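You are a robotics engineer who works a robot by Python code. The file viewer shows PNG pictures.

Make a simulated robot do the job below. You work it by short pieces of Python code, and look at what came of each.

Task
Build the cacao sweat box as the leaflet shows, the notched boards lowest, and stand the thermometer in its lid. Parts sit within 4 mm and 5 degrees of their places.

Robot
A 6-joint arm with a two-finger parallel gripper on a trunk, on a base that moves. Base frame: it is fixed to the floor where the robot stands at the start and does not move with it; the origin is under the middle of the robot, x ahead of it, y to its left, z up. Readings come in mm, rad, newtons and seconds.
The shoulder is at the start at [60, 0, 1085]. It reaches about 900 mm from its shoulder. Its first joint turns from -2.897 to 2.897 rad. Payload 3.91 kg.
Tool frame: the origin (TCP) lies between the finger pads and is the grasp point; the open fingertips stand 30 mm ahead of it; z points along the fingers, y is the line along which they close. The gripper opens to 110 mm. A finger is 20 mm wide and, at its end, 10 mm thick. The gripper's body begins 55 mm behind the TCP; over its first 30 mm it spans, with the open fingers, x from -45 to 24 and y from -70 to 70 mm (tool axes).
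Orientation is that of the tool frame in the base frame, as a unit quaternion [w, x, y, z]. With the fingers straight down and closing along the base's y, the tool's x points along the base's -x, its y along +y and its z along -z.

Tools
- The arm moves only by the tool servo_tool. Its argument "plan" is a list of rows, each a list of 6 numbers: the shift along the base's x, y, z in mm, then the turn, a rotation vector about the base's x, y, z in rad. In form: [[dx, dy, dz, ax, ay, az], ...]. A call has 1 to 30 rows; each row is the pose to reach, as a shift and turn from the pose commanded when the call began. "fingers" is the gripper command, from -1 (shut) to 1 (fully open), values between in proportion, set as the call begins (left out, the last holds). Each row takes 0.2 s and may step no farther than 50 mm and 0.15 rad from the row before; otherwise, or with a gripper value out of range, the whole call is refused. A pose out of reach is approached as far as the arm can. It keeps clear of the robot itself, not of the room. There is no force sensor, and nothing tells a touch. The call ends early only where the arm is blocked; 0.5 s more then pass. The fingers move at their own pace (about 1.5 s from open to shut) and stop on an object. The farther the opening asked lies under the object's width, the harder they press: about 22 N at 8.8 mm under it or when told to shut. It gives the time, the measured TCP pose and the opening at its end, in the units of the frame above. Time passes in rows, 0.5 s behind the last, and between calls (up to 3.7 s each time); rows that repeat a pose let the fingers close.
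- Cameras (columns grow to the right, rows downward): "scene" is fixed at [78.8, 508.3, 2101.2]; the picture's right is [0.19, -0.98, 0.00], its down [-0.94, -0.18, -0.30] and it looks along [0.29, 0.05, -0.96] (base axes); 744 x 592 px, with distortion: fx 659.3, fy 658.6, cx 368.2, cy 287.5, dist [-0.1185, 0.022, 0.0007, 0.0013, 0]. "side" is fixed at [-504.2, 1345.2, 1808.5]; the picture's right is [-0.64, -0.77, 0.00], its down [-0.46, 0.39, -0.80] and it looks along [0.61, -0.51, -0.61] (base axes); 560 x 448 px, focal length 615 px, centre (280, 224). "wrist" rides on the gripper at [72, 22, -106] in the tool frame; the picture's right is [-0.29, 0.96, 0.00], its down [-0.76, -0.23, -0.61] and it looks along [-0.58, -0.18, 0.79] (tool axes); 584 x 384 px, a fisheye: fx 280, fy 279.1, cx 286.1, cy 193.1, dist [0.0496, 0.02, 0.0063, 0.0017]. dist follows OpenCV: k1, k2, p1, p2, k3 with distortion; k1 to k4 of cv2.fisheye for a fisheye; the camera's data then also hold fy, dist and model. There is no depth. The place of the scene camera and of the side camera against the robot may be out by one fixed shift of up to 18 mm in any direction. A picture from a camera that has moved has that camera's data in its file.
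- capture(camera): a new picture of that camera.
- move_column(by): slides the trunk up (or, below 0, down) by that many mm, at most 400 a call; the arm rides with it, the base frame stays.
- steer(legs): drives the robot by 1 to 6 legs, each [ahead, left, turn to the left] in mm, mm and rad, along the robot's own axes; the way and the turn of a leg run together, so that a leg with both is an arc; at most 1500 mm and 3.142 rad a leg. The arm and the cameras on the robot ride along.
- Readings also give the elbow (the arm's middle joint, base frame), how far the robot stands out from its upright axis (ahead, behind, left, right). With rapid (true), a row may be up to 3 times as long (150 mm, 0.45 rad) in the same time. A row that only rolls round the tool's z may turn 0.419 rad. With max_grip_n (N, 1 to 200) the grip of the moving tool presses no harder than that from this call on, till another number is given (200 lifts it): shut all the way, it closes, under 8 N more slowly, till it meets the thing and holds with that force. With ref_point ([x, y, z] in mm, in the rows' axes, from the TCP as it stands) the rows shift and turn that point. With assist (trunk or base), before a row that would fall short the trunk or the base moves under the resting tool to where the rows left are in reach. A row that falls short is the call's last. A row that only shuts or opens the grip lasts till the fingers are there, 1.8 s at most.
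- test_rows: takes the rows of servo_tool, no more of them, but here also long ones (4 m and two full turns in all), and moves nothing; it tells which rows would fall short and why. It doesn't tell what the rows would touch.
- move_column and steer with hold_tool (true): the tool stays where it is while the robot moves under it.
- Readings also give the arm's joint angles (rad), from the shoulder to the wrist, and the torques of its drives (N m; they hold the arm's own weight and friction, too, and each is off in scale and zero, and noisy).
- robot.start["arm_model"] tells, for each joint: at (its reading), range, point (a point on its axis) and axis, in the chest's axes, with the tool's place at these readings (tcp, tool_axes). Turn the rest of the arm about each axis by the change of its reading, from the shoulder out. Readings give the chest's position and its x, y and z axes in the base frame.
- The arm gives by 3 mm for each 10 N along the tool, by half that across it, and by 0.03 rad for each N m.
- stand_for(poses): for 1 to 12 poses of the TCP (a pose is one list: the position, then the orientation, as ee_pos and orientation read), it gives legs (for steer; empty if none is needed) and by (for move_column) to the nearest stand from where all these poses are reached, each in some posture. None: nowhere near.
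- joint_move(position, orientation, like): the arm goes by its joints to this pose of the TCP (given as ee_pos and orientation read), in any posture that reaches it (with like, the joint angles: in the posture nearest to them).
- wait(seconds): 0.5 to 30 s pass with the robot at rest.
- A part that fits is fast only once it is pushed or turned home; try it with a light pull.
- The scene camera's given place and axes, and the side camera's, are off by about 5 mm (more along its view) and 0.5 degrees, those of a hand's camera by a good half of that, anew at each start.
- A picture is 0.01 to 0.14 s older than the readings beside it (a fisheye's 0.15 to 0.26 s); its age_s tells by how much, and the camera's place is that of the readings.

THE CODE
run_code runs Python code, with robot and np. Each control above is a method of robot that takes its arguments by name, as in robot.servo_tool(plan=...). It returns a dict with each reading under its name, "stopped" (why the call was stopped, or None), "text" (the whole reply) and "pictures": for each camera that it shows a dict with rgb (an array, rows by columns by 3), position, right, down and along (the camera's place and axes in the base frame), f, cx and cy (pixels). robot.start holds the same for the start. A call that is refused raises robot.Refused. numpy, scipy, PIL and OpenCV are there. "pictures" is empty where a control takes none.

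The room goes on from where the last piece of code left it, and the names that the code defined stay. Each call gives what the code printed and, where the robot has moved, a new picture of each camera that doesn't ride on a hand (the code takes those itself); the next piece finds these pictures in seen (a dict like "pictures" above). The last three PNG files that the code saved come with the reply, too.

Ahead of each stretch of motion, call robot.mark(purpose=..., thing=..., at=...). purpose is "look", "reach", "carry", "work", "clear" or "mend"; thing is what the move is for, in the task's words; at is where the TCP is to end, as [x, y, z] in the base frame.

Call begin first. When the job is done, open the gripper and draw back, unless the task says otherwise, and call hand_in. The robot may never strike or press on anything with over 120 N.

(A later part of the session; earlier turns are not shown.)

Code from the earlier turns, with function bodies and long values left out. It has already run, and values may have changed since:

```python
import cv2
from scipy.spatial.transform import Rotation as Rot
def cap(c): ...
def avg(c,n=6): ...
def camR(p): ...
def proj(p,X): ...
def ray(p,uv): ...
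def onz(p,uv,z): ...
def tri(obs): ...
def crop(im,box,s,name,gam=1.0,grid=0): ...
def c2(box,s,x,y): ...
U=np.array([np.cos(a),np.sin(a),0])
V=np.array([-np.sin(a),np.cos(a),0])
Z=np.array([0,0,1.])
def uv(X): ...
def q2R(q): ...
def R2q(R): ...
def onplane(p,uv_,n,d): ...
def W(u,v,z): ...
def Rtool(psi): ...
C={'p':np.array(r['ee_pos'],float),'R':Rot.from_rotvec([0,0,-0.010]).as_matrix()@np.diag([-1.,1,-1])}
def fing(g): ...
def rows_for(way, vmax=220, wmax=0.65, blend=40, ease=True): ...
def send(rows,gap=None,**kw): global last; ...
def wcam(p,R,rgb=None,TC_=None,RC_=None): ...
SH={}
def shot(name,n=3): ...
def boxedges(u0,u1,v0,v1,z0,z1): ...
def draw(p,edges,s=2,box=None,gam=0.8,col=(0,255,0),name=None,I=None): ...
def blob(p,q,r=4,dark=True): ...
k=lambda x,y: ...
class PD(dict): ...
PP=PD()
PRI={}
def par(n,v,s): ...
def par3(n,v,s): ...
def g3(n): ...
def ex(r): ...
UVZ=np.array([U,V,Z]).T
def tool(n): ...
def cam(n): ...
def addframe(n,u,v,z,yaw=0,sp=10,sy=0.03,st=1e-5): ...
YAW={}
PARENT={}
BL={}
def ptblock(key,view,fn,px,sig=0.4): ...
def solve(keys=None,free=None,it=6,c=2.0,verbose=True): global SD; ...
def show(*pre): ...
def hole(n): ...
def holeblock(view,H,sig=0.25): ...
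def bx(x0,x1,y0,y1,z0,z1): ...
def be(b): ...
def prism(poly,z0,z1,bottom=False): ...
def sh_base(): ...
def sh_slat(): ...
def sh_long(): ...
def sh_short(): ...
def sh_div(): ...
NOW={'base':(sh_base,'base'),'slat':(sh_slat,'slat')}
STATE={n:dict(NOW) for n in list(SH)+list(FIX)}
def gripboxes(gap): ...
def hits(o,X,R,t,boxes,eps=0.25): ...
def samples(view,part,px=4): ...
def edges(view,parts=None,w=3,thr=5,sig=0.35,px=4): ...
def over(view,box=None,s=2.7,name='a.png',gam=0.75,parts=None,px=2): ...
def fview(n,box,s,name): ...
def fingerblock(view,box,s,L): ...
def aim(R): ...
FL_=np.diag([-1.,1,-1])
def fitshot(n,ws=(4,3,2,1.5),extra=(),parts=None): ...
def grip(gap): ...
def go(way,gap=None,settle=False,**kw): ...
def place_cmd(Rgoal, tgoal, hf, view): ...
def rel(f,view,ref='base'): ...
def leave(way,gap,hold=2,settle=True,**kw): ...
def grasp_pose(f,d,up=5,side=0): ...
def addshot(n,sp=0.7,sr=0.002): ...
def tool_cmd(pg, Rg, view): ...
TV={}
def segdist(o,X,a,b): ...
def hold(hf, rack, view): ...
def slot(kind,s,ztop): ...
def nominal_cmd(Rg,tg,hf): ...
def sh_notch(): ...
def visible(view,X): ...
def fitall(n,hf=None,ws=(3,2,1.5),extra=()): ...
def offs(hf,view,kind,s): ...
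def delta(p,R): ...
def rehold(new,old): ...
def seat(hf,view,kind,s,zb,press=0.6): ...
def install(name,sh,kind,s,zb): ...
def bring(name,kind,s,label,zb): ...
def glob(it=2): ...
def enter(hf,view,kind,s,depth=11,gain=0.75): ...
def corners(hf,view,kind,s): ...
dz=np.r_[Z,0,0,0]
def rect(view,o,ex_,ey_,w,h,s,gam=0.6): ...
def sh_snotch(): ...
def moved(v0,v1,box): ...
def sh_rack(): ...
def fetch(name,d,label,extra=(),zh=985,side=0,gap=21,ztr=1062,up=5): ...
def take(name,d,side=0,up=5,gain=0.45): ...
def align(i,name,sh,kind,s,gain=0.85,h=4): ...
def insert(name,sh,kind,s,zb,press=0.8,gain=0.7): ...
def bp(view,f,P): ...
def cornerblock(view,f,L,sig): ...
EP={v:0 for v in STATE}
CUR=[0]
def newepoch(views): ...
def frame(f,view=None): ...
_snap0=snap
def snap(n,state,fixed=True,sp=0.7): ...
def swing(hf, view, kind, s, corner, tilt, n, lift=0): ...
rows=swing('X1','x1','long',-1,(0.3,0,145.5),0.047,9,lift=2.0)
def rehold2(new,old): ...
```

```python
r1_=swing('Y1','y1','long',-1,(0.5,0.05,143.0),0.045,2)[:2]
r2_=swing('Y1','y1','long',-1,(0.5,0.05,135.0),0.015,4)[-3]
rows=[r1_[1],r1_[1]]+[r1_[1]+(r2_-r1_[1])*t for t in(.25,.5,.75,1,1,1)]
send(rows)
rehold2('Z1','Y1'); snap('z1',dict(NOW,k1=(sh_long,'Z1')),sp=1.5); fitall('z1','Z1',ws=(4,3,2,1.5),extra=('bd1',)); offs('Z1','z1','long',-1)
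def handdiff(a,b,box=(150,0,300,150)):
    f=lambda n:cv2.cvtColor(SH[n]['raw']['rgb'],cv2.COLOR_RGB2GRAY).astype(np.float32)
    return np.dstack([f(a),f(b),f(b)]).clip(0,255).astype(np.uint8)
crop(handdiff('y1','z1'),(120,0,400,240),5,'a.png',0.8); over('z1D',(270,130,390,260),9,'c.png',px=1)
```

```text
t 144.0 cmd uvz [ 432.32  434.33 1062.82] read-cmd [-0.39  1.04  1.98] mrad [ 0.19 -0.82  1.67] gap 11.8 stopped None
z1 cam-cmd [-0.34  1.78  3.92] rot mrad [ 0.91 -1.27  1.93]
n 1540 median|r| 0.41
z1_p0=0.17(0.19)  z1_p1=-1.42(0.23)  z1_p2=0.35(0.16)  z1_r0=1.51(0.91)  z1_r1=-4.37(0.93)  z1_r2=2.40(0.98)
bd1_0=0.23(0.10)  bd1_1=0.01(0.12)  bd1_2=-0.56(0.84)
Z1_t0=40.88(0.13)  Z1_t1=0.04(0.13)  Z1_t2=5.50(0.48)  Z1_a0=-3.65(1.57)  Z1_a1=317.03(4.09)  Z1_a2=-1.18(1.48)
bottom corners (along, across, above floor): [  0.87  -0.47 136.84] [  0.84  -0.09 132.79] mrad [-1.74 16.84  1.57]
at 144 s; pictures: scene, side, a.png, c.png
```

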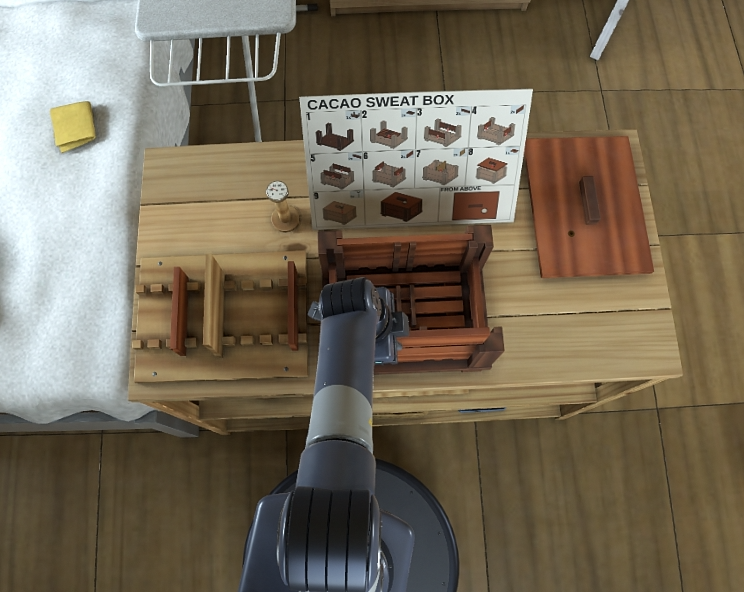

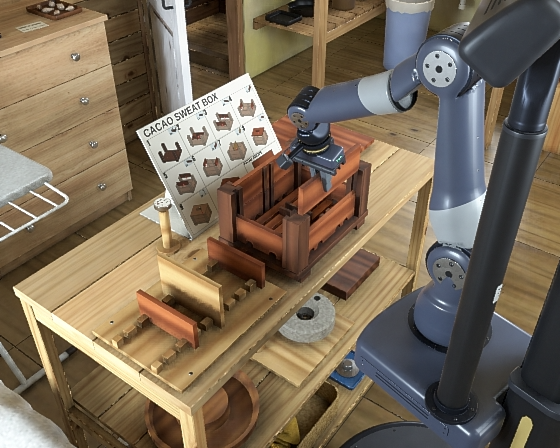

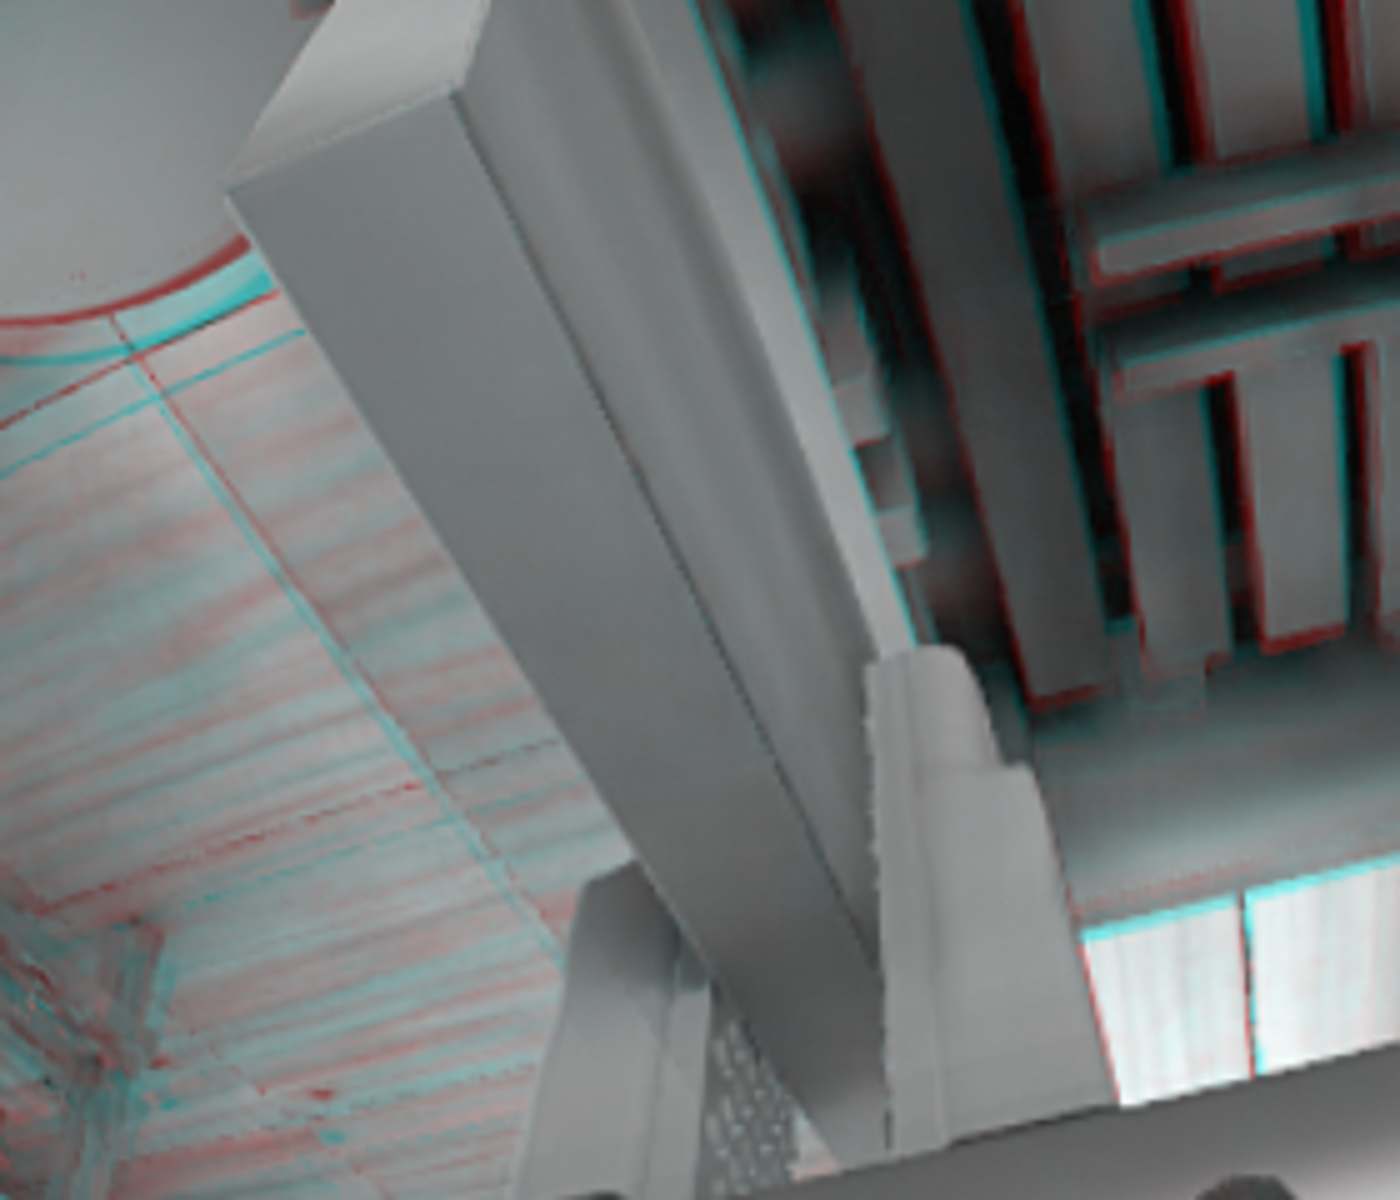

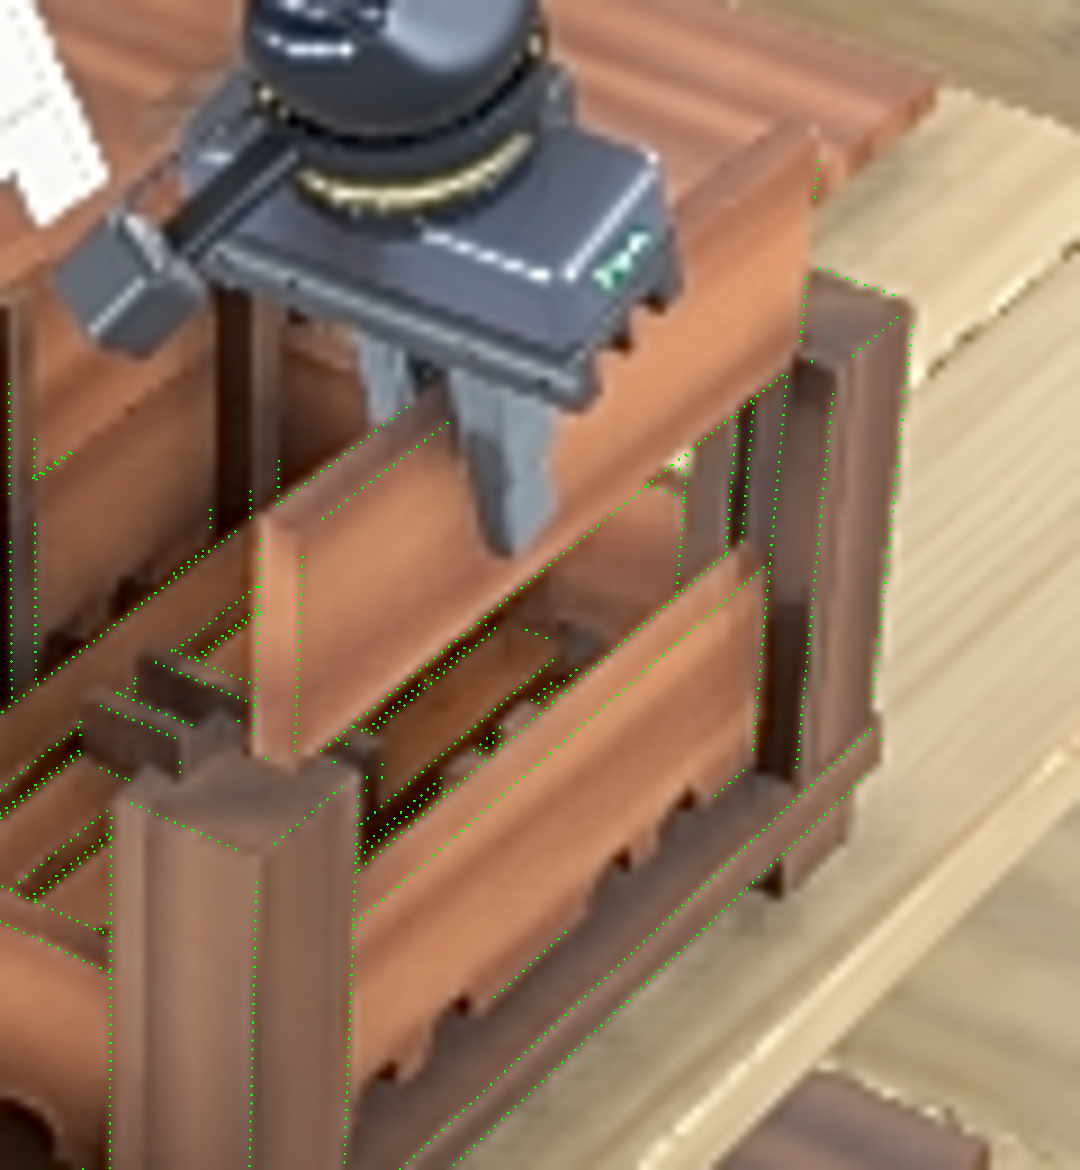

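```python
send(swing('Z1','z1','long',-1,(0.3,-0.1,122.0),0.0,4))
rehold2('W1','Z1'); snap('w1',dict(NOW,k1=(sh_long,'W1')),sp=1.5); fitall('w1','W1',ws=(4,3,2,1.5),extra=('bd1',)); offs('W1','w1','long',-1)
c=corners('W1','w1','long',-1); assert c[:,2].max()<126 and abs(PP['W1_a1']-PP['Z1_a1'])<0.01
seat('W1','w1','long',-1,70,press=0.8)
rehold2('J1','W1'); snap('j1',dict(NOW,k1=(sh_long,'J1')),sp=1.5); fitall('j1','J1',extra=('bd1',)); offs('J1','j1','long',-1); over('j1')
```

```text
t 145.3 cmd uvz [ 432.48  435.75 1049.36] read-cmd [1.94 1.91 0.74] mrad [0.13 2.64 1.72] gap 11.8 stopped None
w1 cam-cmd [-1.37  2.45  3.04] rot mrad [1.58 3.15 1.17]
n 1604 median|r| 0.42
w1_p0=0.75(0.16)  w1_p1=-0.78(0.22)  w1_p2=-0.72(0.16)  w1_r0=2.57(0.90)  w1_r1=0.54(0.90)  w1_r2=3.41(0.95)
bd1_0=0.26(0.10)  bd1_1=-0.01(0.12)  bd1_2=-0.78(0.84)
W1_t0=41.04(0.14)  W1_t1=0.13(0.12)  W1_t2=5.91(0.45)  W1_a0=-2.53(1.47)  W1_a1=312.09(4.27)  W1_a2=-0.35(1.30)
bottom corners (along, across, above floor): [ -0.01   0.13 120.84] [ -0.02   0.65 121.78] mrad [-3.9  -3.89  2.15]
to go [ -0.51  -0.21 -51.96] [ 3.88 -3.92 -2.15]
t 146.8 cmd uvz [432.17 435.62 997.4 ] read-cmd [1.64 0.75 2.8 ] mrad [ 1.39 -2.25  5.42] gap 11.8 stopped None
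j1 cam-cmd [-2.74  1.55  1.71] rot mrad [ 3.9  -1.3   3.01]
n 1610 median|r| 0.45
j1_p0=0.14(0.12)  j1_p1=-0.56(0.15)  j1_p2=0.23(0.14)  j1_r0=2.36(0.53)  j1_r1=-6.37(0.74)  j1_r2=3.28(0.88)
bd1_0=0.10(0.09)  bd1_1=0.01(0.12)  bd1_2=0.22(0.82)
J1_t0=41.27(0.22)  J1_t1=0.06(0.13)  J1_t2=6.46(0.55)  J1_a0=-2.13(2.95)  J1_a1=293.70(6.94)  J1_a2=1.14(1.65)
bottom corners (along, across, above floor): [ 1.05 -0.14 68.4 ] [ 1.    0.12 73.24] mrad [  5.51 -20.12   1.16]
at 147 s; pictures: scene, side, a.png
```

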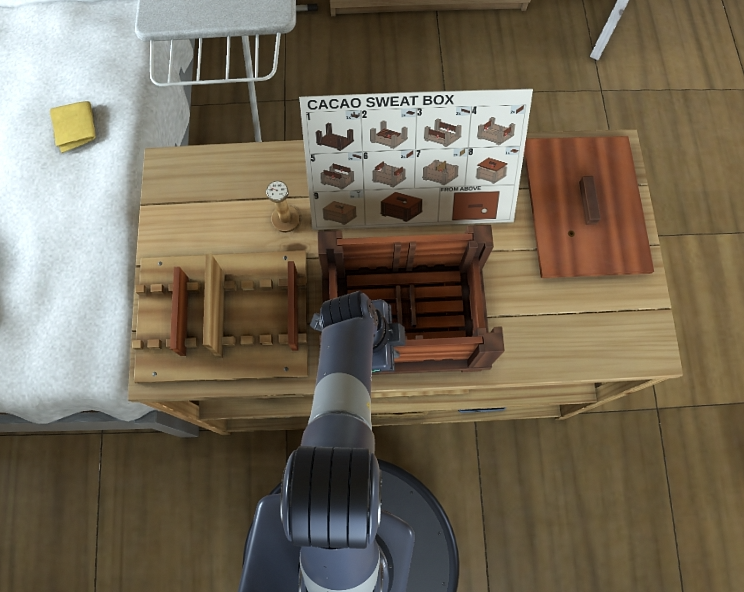

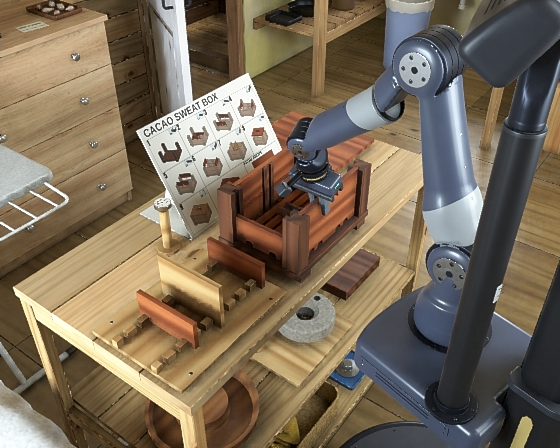

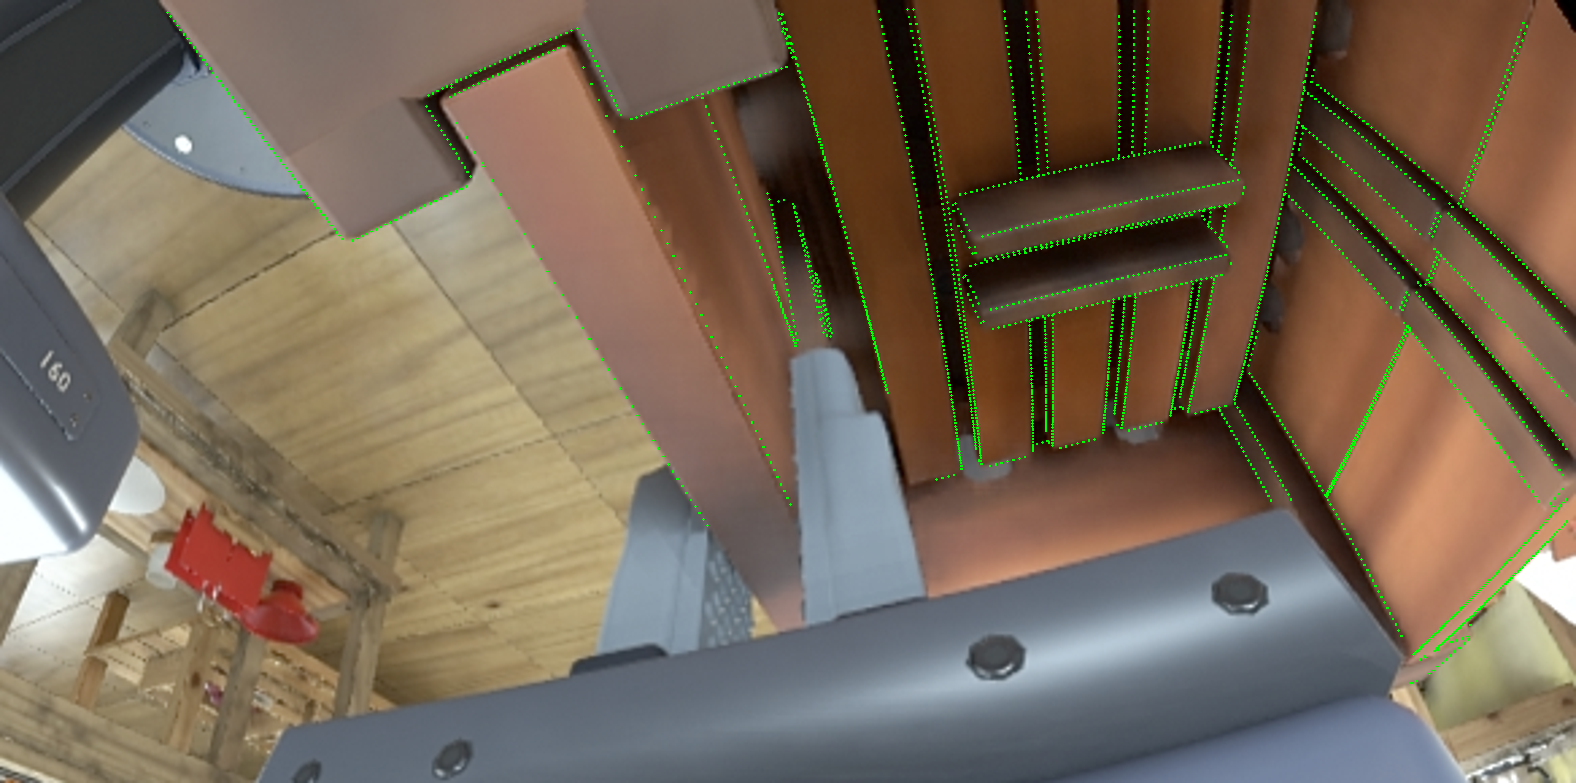

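```python
for kk in [q for q in BL if q[1] in('i1','i1S','i1D')]: del BL[kk]
install('k1',sh_long,'long',-1,70)
g,Rg=grasp_pose('k0',12); p0=C['p'].copy(); back=p0-C['R'][:,2]*72
robot.mark(purpose='reach',thing='first plain short board',at=g.tolist())
leave([(back,C['R'],14),(np.r_[g[:2],1078]-V*15,Rg,25),(np.r_[g[:2],985],Rg)],gap=23)
snap('g0',NOW,sp=1.5); fitall('g0',None,extra=('Bk1','k0_','bd1')); over('g0')
R,p=tool('g0'); print('tool vs grasp',uv(p-g),uv(Rot.from_matrix(R@Rg.T).as_rotvec())*1000)
```

```text
t 151.6 cmd uvz [531.66 613.93 985.  ] read-cmd [0.49 0.9  1.2 ] mrad [ 1.51 -4.21 -1.09] gap 22.8 stopped None
g0 cam-cmd [-1.15  0.98  1.5 ] rot mrad [ 1.6  -3.38 -0.84]
n 2074 median|r| 0.43
g0_p0=1.73(0.09)  g0_p1=-0.04(0.09)  g0_p2=1.53(0.06)  g0_r0=1.67(0.34)  g0_r1=-3.79(0.62)  g0_r2=0.34(0.37)
Bk1_t0=-94.56(0.27)  Bk1_t1=0.00(1.20)  Bk1_t2=139.90(0.75)  Bk1_a0=1.77(7.84)  Bk1_a1=-1.56(9.96)  Bk1_a2=0.70(3.01)
k0_t0=544.10(0.60)  k0_t1=613.81(0.13)  k0_t2=920.86(0.38)  k0_a0=-22.72(3.07)  k0_a1=-1.07(7.52)  k0_a2=-4.71(1.97)
bd1_0=0.11(0.08)  bd1_1=-0.04(0.10)  bd1_2=0.37(0.45)
tool vs grasp [ 1.73 -0.04 60.63] [ 1.67 -3.79  0.34]
at 152 s; pictures: scene, side, a.png
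```

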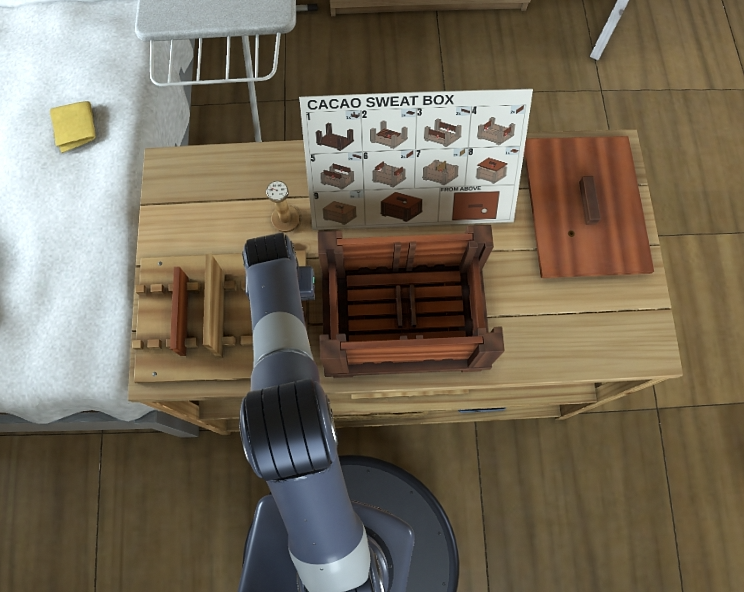

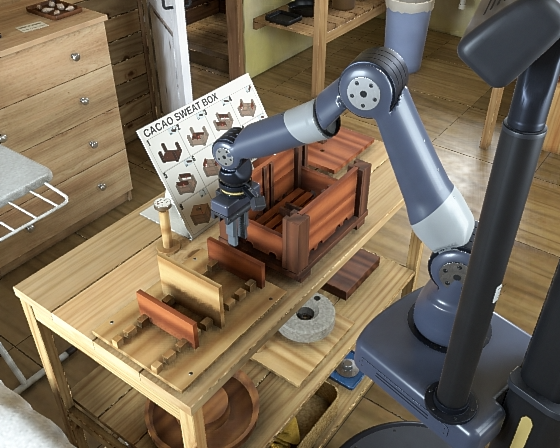

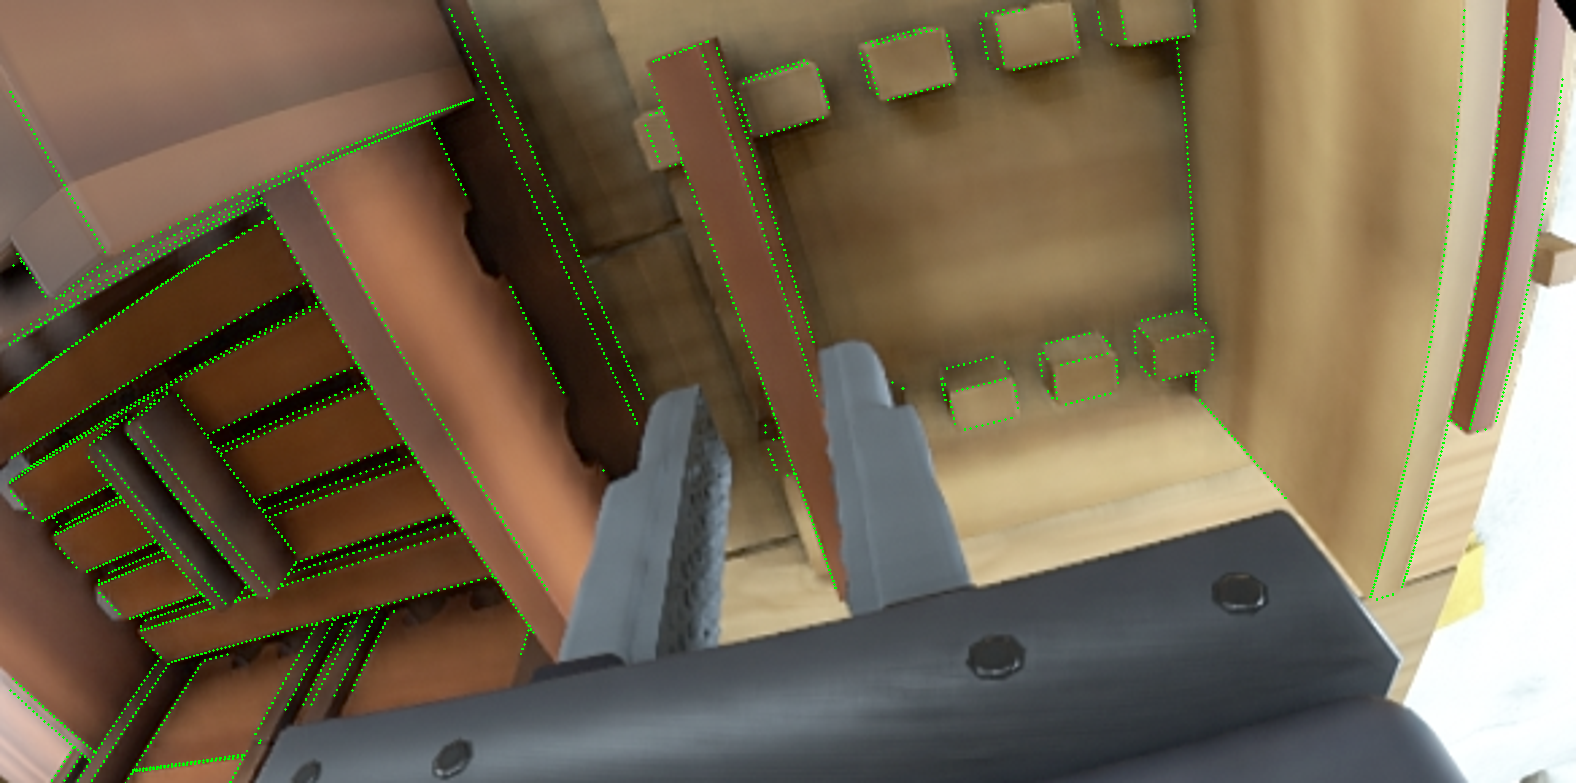

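```python
PP['k0_a0']=0; PRI['k0_a0']=(0,0.002)
take('k0',12)
sh=bring('k0','short',-1,'first plain short board',70)
over('a0'); crop(cam('a0'),(200,0,310,70),12,'b.png',0.7)
```

```text
t 153.1 cmd uvz [531.32 613.89 925.17] read-cmd [0.47 2.87 0.63] mrad [ 2.5  -3.93 -3.1 ] gap 22.8 stopped None
t 153.6 cmd uvz [531.32 613.89 925.17] read-cmd [2.21 1.54 0.03] mrad [ 2.51 -3.92  5.07] gap 11.2 stopped None
h0 cam-cmd [-0.26  1.34  1.42] rot mrad [-0.56 -2.15  4.9 ]
n 758 median|r| 0.54
h0_p0=1.04(0.04)  h0_p1=1.39(0.06)  h0_p2=-0.33(0.05)  h0_r0=1.33(0.40)  h0_r1=-3.56(0.62)  h0_r2=6.65(0.28)
H0 [11.72 -1.49 -4.  ] [-0.58  0.79 -6.5 ]
t 157.7 cmd uvz [ 515.3   262.12 1097.78] read-cmd [2.07 0.17 1.82] mrad [ 3.74 -1.66  2.94] gap 11.1 stopped None
a0 cam-cmd [-0.51  0.61  1.97] rot mrad [ 1.88 -0.    1.22]
n 833 median|r| 0.37
a0_p0=2.01(0.23)  a0_p1=-0.85(0.16)  a0_p2=0.24(0.24)  a0_r0=2.55(0.91)  a0_r1=-3.48(0.99)  a0_r2=1.24(0.53)
H0_t0=11.52(0.43)  H0_t1=0.03(0.11)  H0_t2=-5.03(0.37)  H0_a0=0.90(1.72)  H0_a1=-2.20(6.22)  H0_a2=0.18(1.87)
bottom corners (along, across, above floor): [  2.28  -0.66 146.81] [  2.28  -0.44 147.85] mrad [ 3.46 -6.46  1.42]
at 158 s; pictures: scene, side, a.png, b.png
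```

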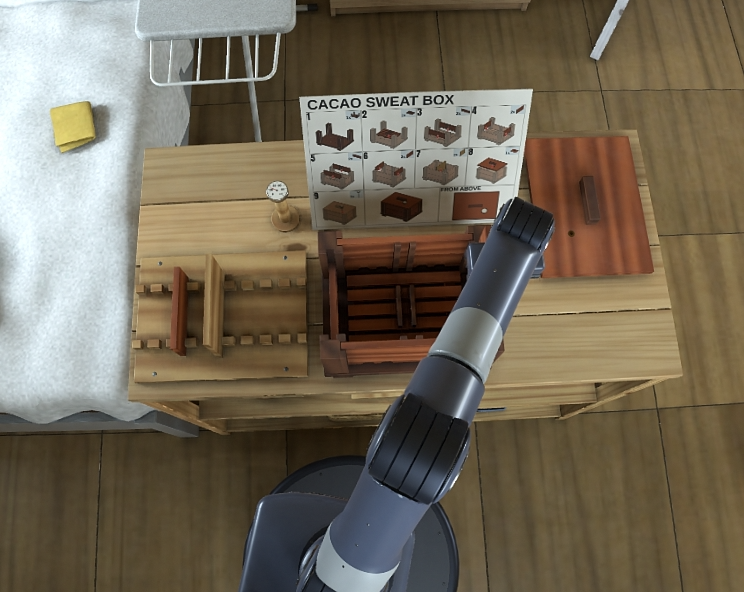

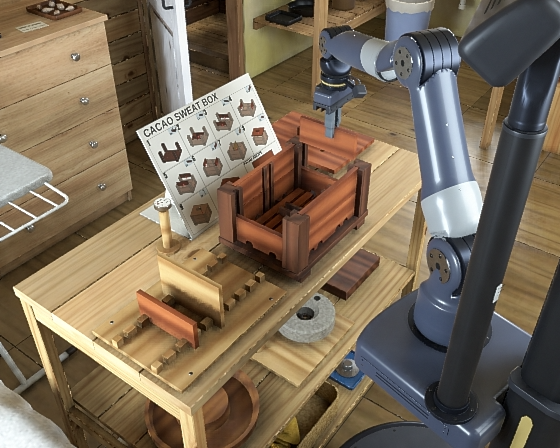

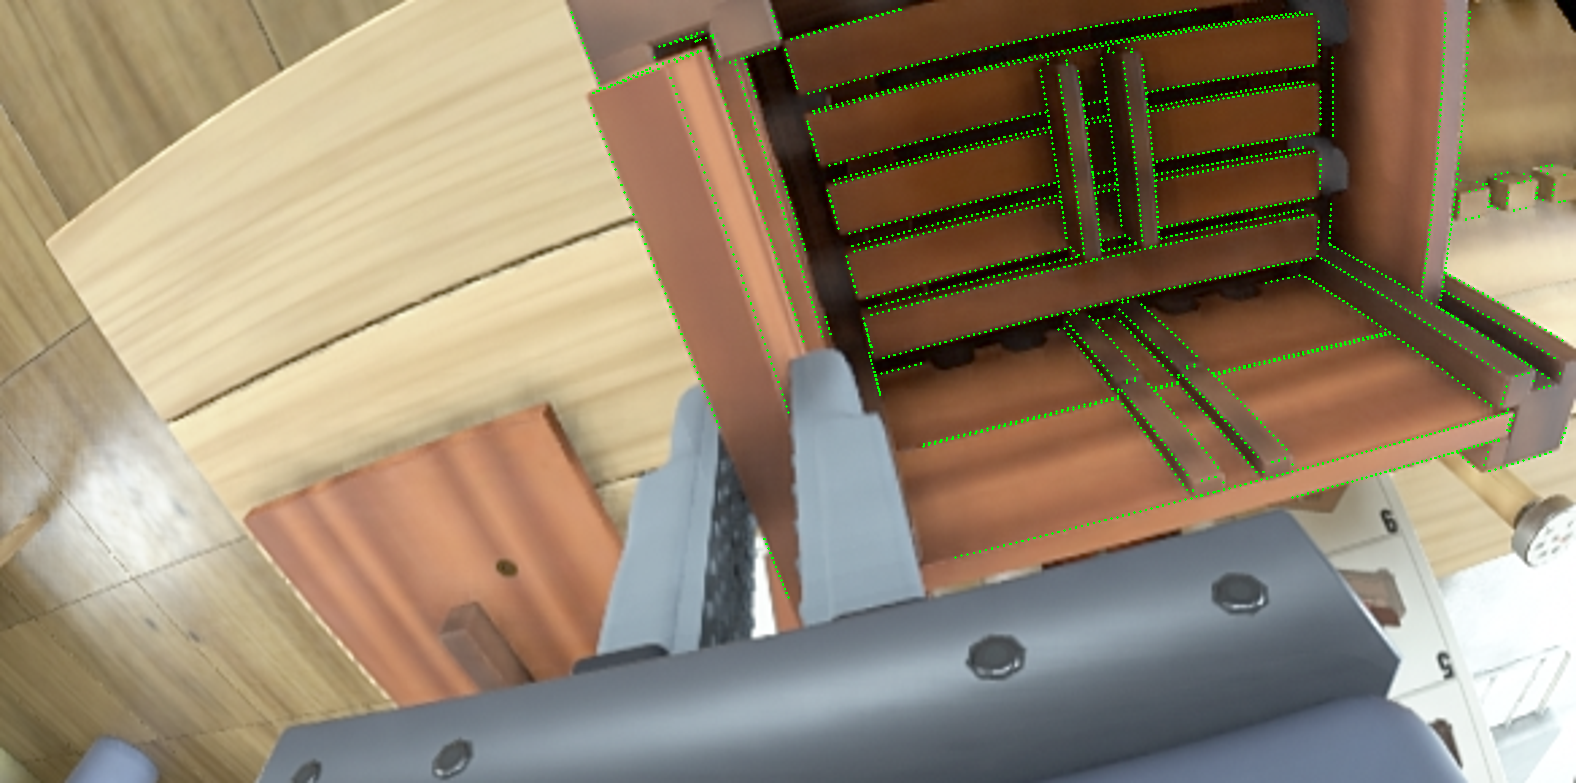

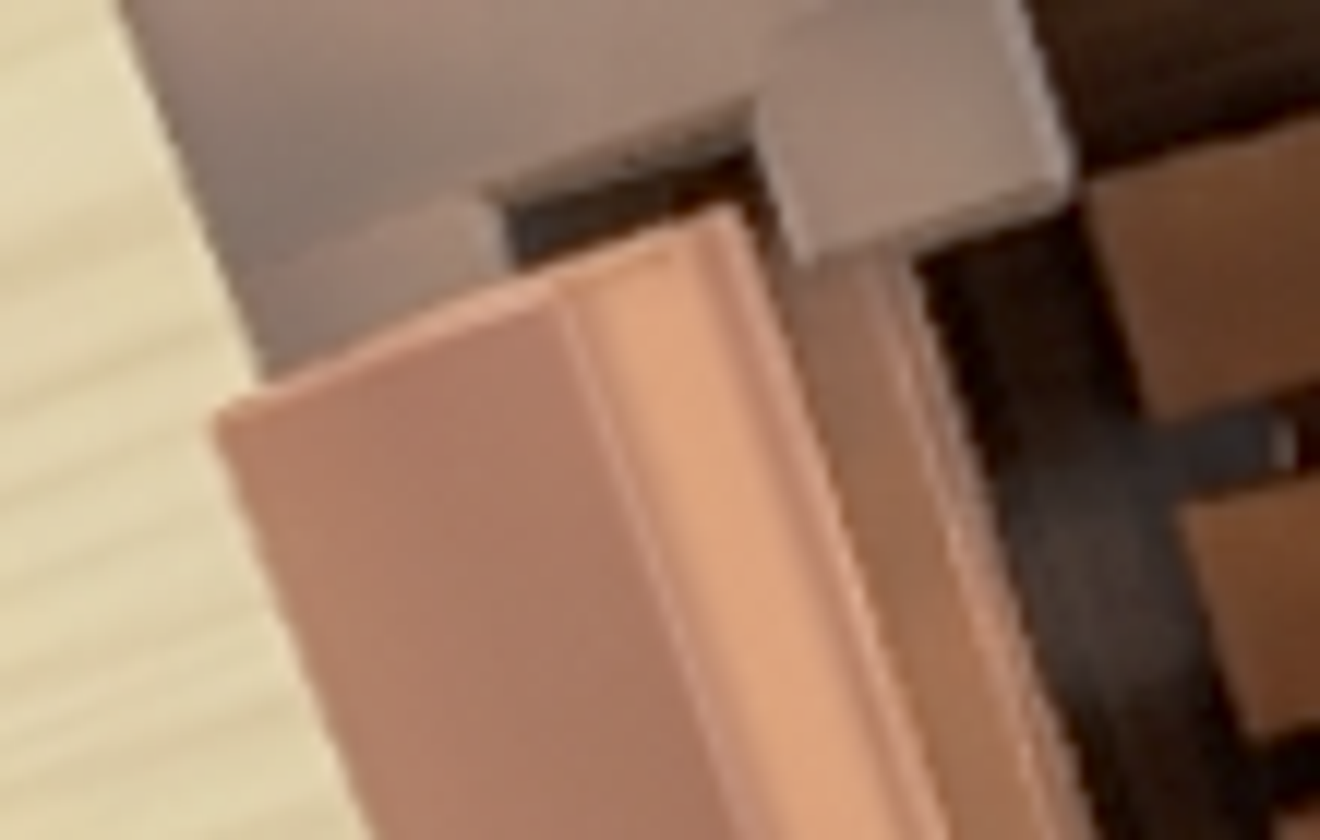

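```python
def enter(hf,view,kind,s,depth=8,gain=(0.9,0.65)):
    Rg,tg=slot(kind,s,PP['BH']+PP['Lh']+3.5)
    Rh,th=frame(hf,view); bh=th-Rh[:,2]*PP['Lh']; bg=tg-Rg[:,2]*PP['Lh']
    a=Rg.T@Rot.from_matrix(Rg@Rh.T).as_rotvec(); dR=ex(Rg@(a*[0.4,0.4,gain[1]]))
    e=Rg@((Rg.T@(bg-bh))*[gain[0],gain[1],1])
    d=delta(bh+e+dR@(SH[view]['p']-bh),dR@SH[view]['R']); print('correction',uv(d[:3]),uv(d[3:])*1000)
    rows=[d,d-dz]+[d-dz*x for x in np.linspace(1,3.5+depth,5)[1:]]; rows+=[rows[-1]]*2
    return send(rows)
def start_in(name,sh,kind,s):
    i=name[1:]; enter('H'+i,'a'+i,kind,s)
    rehold('I'+i,'H'+i); snap('i'+i,dict(NOW,**{name:(sh,'I'+i)}),sp=1.5); fitall('i'+i,'I'+i); offs('I'+i,'i'+i,kind,s)
    crop(handdiff('a'+i,'i'+i),(160,0,360,240),5,'a.png',0.8)
    c=corners('I'+i,'i'+i,kind,s); dp=g3('i%s_p'%i)-g3('a%s_p'%i); da=PP['I%s_a1'%i]-PP['H%s_a1'%i]; print('dp',dp,'turned',da)
    return c[:,2].max()<PP['BH']-5 and abs(da)<0.013 and abs(dp).max()<2.0
def finish(name,sh,kind,s,zb,press=0.8):
    i=name[1:]; seat('I'+i,'i'+i,kind,s,zb,press=press)
    rehold('J'+i,'I'+i); snap('j'+i,dict(NOW,**{name:(sh,'J'+i)}),sp=1.5); fitall('j'+i,'J'+i); offs('J'+i,'j'+i,kind,s)
    c=corners('J'+i,'j'+i,kind,s); over('j'+i); assert abs(c[:,2].mean()-zb)<3
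    install(name,sh,kind,s,zb)
print(start_in('k0',sh,'short',-1))
```

```text
correction [-1.86  0.48 -3.72] [-1.38  2.59 -0.92]
t 159.4 cmd uvz [ 513.44  262.6  1082.56] read-cmd [0.61 0.88 1.04] mrad [-0.84 -3.55  1.64] gap 11.1 stopped None
i0 cam-cmd [-2.29  1.01  2.84] rot mrad [-1.5  -4.62  1.62]
n 862 median|r| 0.38
i0_p0=0.34(0.23)  i0_p1=0.21(0.17)  i0_p2=0.37(0.29)  i0_r0=-0.34(1.05)  i0_r1=-6.96(1.07)  i0_r2=2.55(0.53)
I0_t0=11.59(0.73)  I0_t1=-0.11(0.13)  I0_t2=-5.50(0.46)  I0_a0=2.65(1.83)  I0_a1=-12.19(8.22)  I0_a2=2.66(2.09)
bottom corners (along, across, above floor): [ -0.41   0.31 130.41] [ -0.43   1.   133.19] mrad [  0.95 -17.35   4.3 ]
dp [-1.68  1.06  0.13] turned -0.009986242594914624
True
at 159 s; pictures: scene, side, a.png
```

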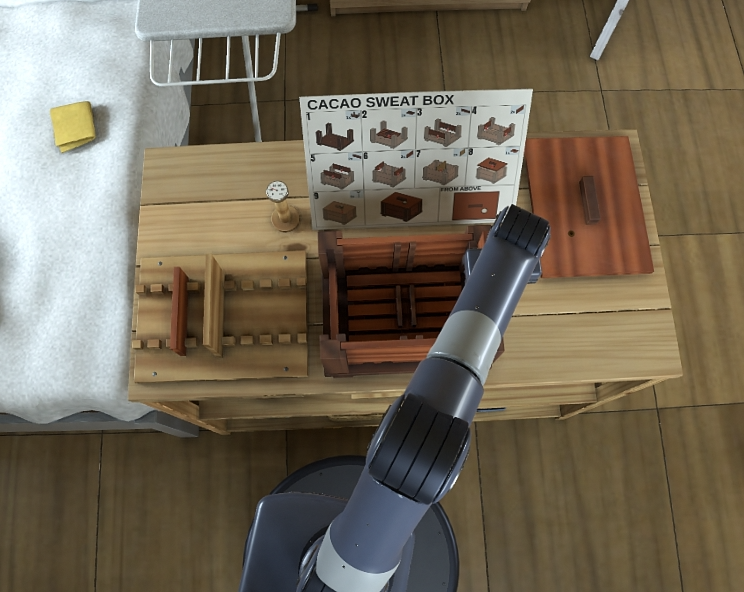

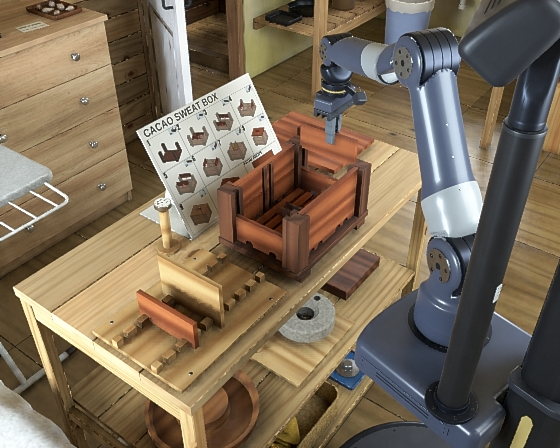

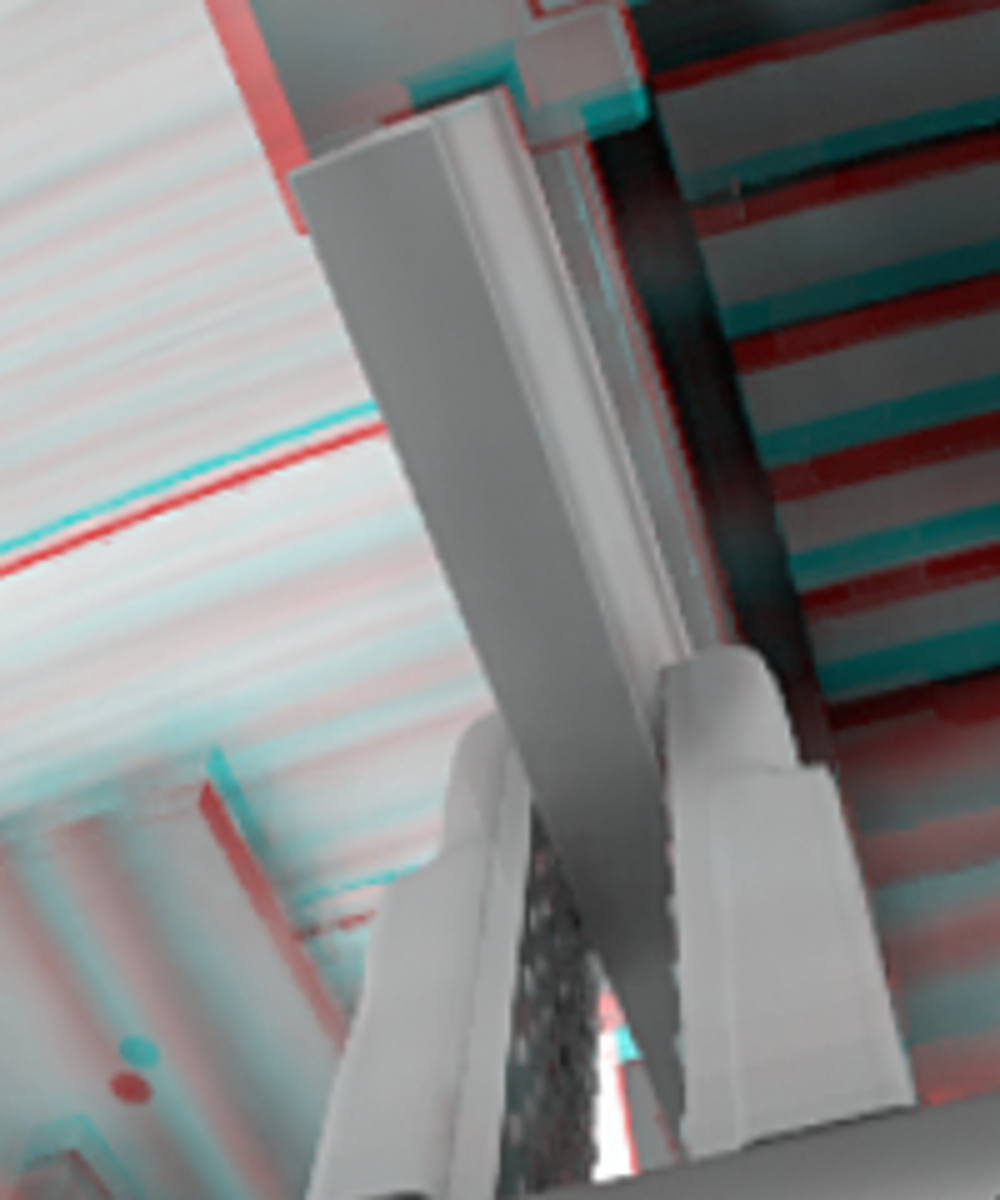

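```python
PP['I0_a1']=-0.005
finish('k0',sh,'short',-1,70)
C['p']=C['p']+U*0.8; C['R']=ex(U*0.002-V*0.004)@C['R']
fetch('k3',12,'second plain short board',extra=('Bk0','bd1'))
take('k3',12)
sh=bring('k3','short',1,'second plain short board',70)
over('a3'); over('a3D',(195,110,330,250),8,'c.png',px=2)
```

```text
to go [  1.68  -0.53 -62.47] [-0.92 10.16 -4.29]
t 160.9 cmd uvz [ 514.45  262.28 1020.1 ] read-cmd [0.73 2.06 3.  ] mrad [ 1.7  -9.88  4.44] gap 11.1 stopped None
j0 cam-cmd [-1.99  0.92  0.98] rot mrad [ 1.92 -9.09  2.46]
n 890 median|r| 0.37
j0_p0=0.74(0.08)  j0_p1=0.34(0.09)  j0_p2=0.56(0.22)  j0_r0=3.12(0.95)  j0_r1=-9.14(0.74)  j0_r2=4.70(0.42)
J0_t0=11.58(1.00)  J0_t1=0.02(0.14)  J0_t2=-4.91(0.54)  J0_a0=12.82(2.07)  J0_a1=-9.65(9.81)  J0_a2=2.37(2.29)
bottom corners (along, across, above floor): [ 0.52  1.23 69.19] [ 0.51  1.79 70.94] mrad [ 14.01 -10.88   3.58]
t 166.3 cmd uvz [531.23 836.09 985.  ] read-cmd [ 0.84  0.82 -0.2 ] mrad [-5.96  0.7  -0.58] gap 21.1 stopped None
g3 cam-cmd [-0.39  1.69  0.9 ] rot mrad [-2.87  3.8  -0.86]
n 1407 median|r| 0.42
g3_p0=0.40(0.13)  g3_p1=1.34(0.07)  g3_p2=0.23(0.12)  g3_r0=-3.10(0.47)  g3_r1=2.54(0.97)  g3_r2=-0.21(0.45)
Bk0_t0=0.01(1.20)  Bk0_t1=-133.91(0.30)  Bk0_t2=139.65(0.97)  Bk0_a0=24.61(5.71)  Bk0_a1=-0.92(9.77)  Bk0_a2=-2.58(4.60)
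bd1_0=0.01(0.08)  bd1_1=-0.02(0.11)  bd1_2=0.28(0.72)
tool vs grasp [ 0.4   1.34 59.11] [-3.1   2.54 -0.21]
t 167.6 cmd uvz [531.04 835.49 926.02] read-cmd [0.19 1.82 0.18] mrad [-7.35  1.84 -0.68] gap 21.1 stopped None
t 168.4 cmd uvz [531.04 835.49 926.02] read-cmd [0.03 1.56 0.38] mrad [-7.35  1.84 -0.68] gap 11.1 stopped None
h3 cam-cmd [-1.79  3.06  1.93] rot mrad [-6.83  2.09 -1.2 ]
n 412 median|r| 0.38
h3_p0=-0.04(0.06)  h3_p1=0.58(0.08)  h3_p2=0.76(0.08)  h3_r0=-4.74(0.49)  h3_r1=3.37(0.95)  h3_r2=0.45(0.40)
H3 [12.23  0.03 -5.63] [ 0.88 -3.11 -0.56]
t 172.0 cmd uvz [ 515.46  532.2  1099.45] read-cmd [0.63 1.87 0.85] mrad [-5.73 -0.43 -1.18] gap 11.1 stopped None
a3 cam-cmd [-0.98  2.08  2.52] rot mrad [-4.17  1.22 -1.15]
n 942 median|r| 0.39
a3_p0=0.76(0.12)  a3_p1=0.80(0.13)  a3_p2=0.11(0.09)  a3_r0=-1.62(0.48)  a3_r1=-1.92(0.62)  a3_r2=-0.48(0.35)
H3_t0=12.26(0.38)  H3_t1=-0.03(0.11)  H3_t2=-6.15(0.38)  H3_a0=3.64(1.62)  H3_a1=-3.41(5.96)  H3_a2=2.74(1.83)
bottom corners (along, across, above floor): [  0.96   0.71 147.51] [  0.96   1.08 147.87] mrad [ 2.03 -2.22  2.26]
at 172 s; pictures: scene, side, a.png, c.png
```

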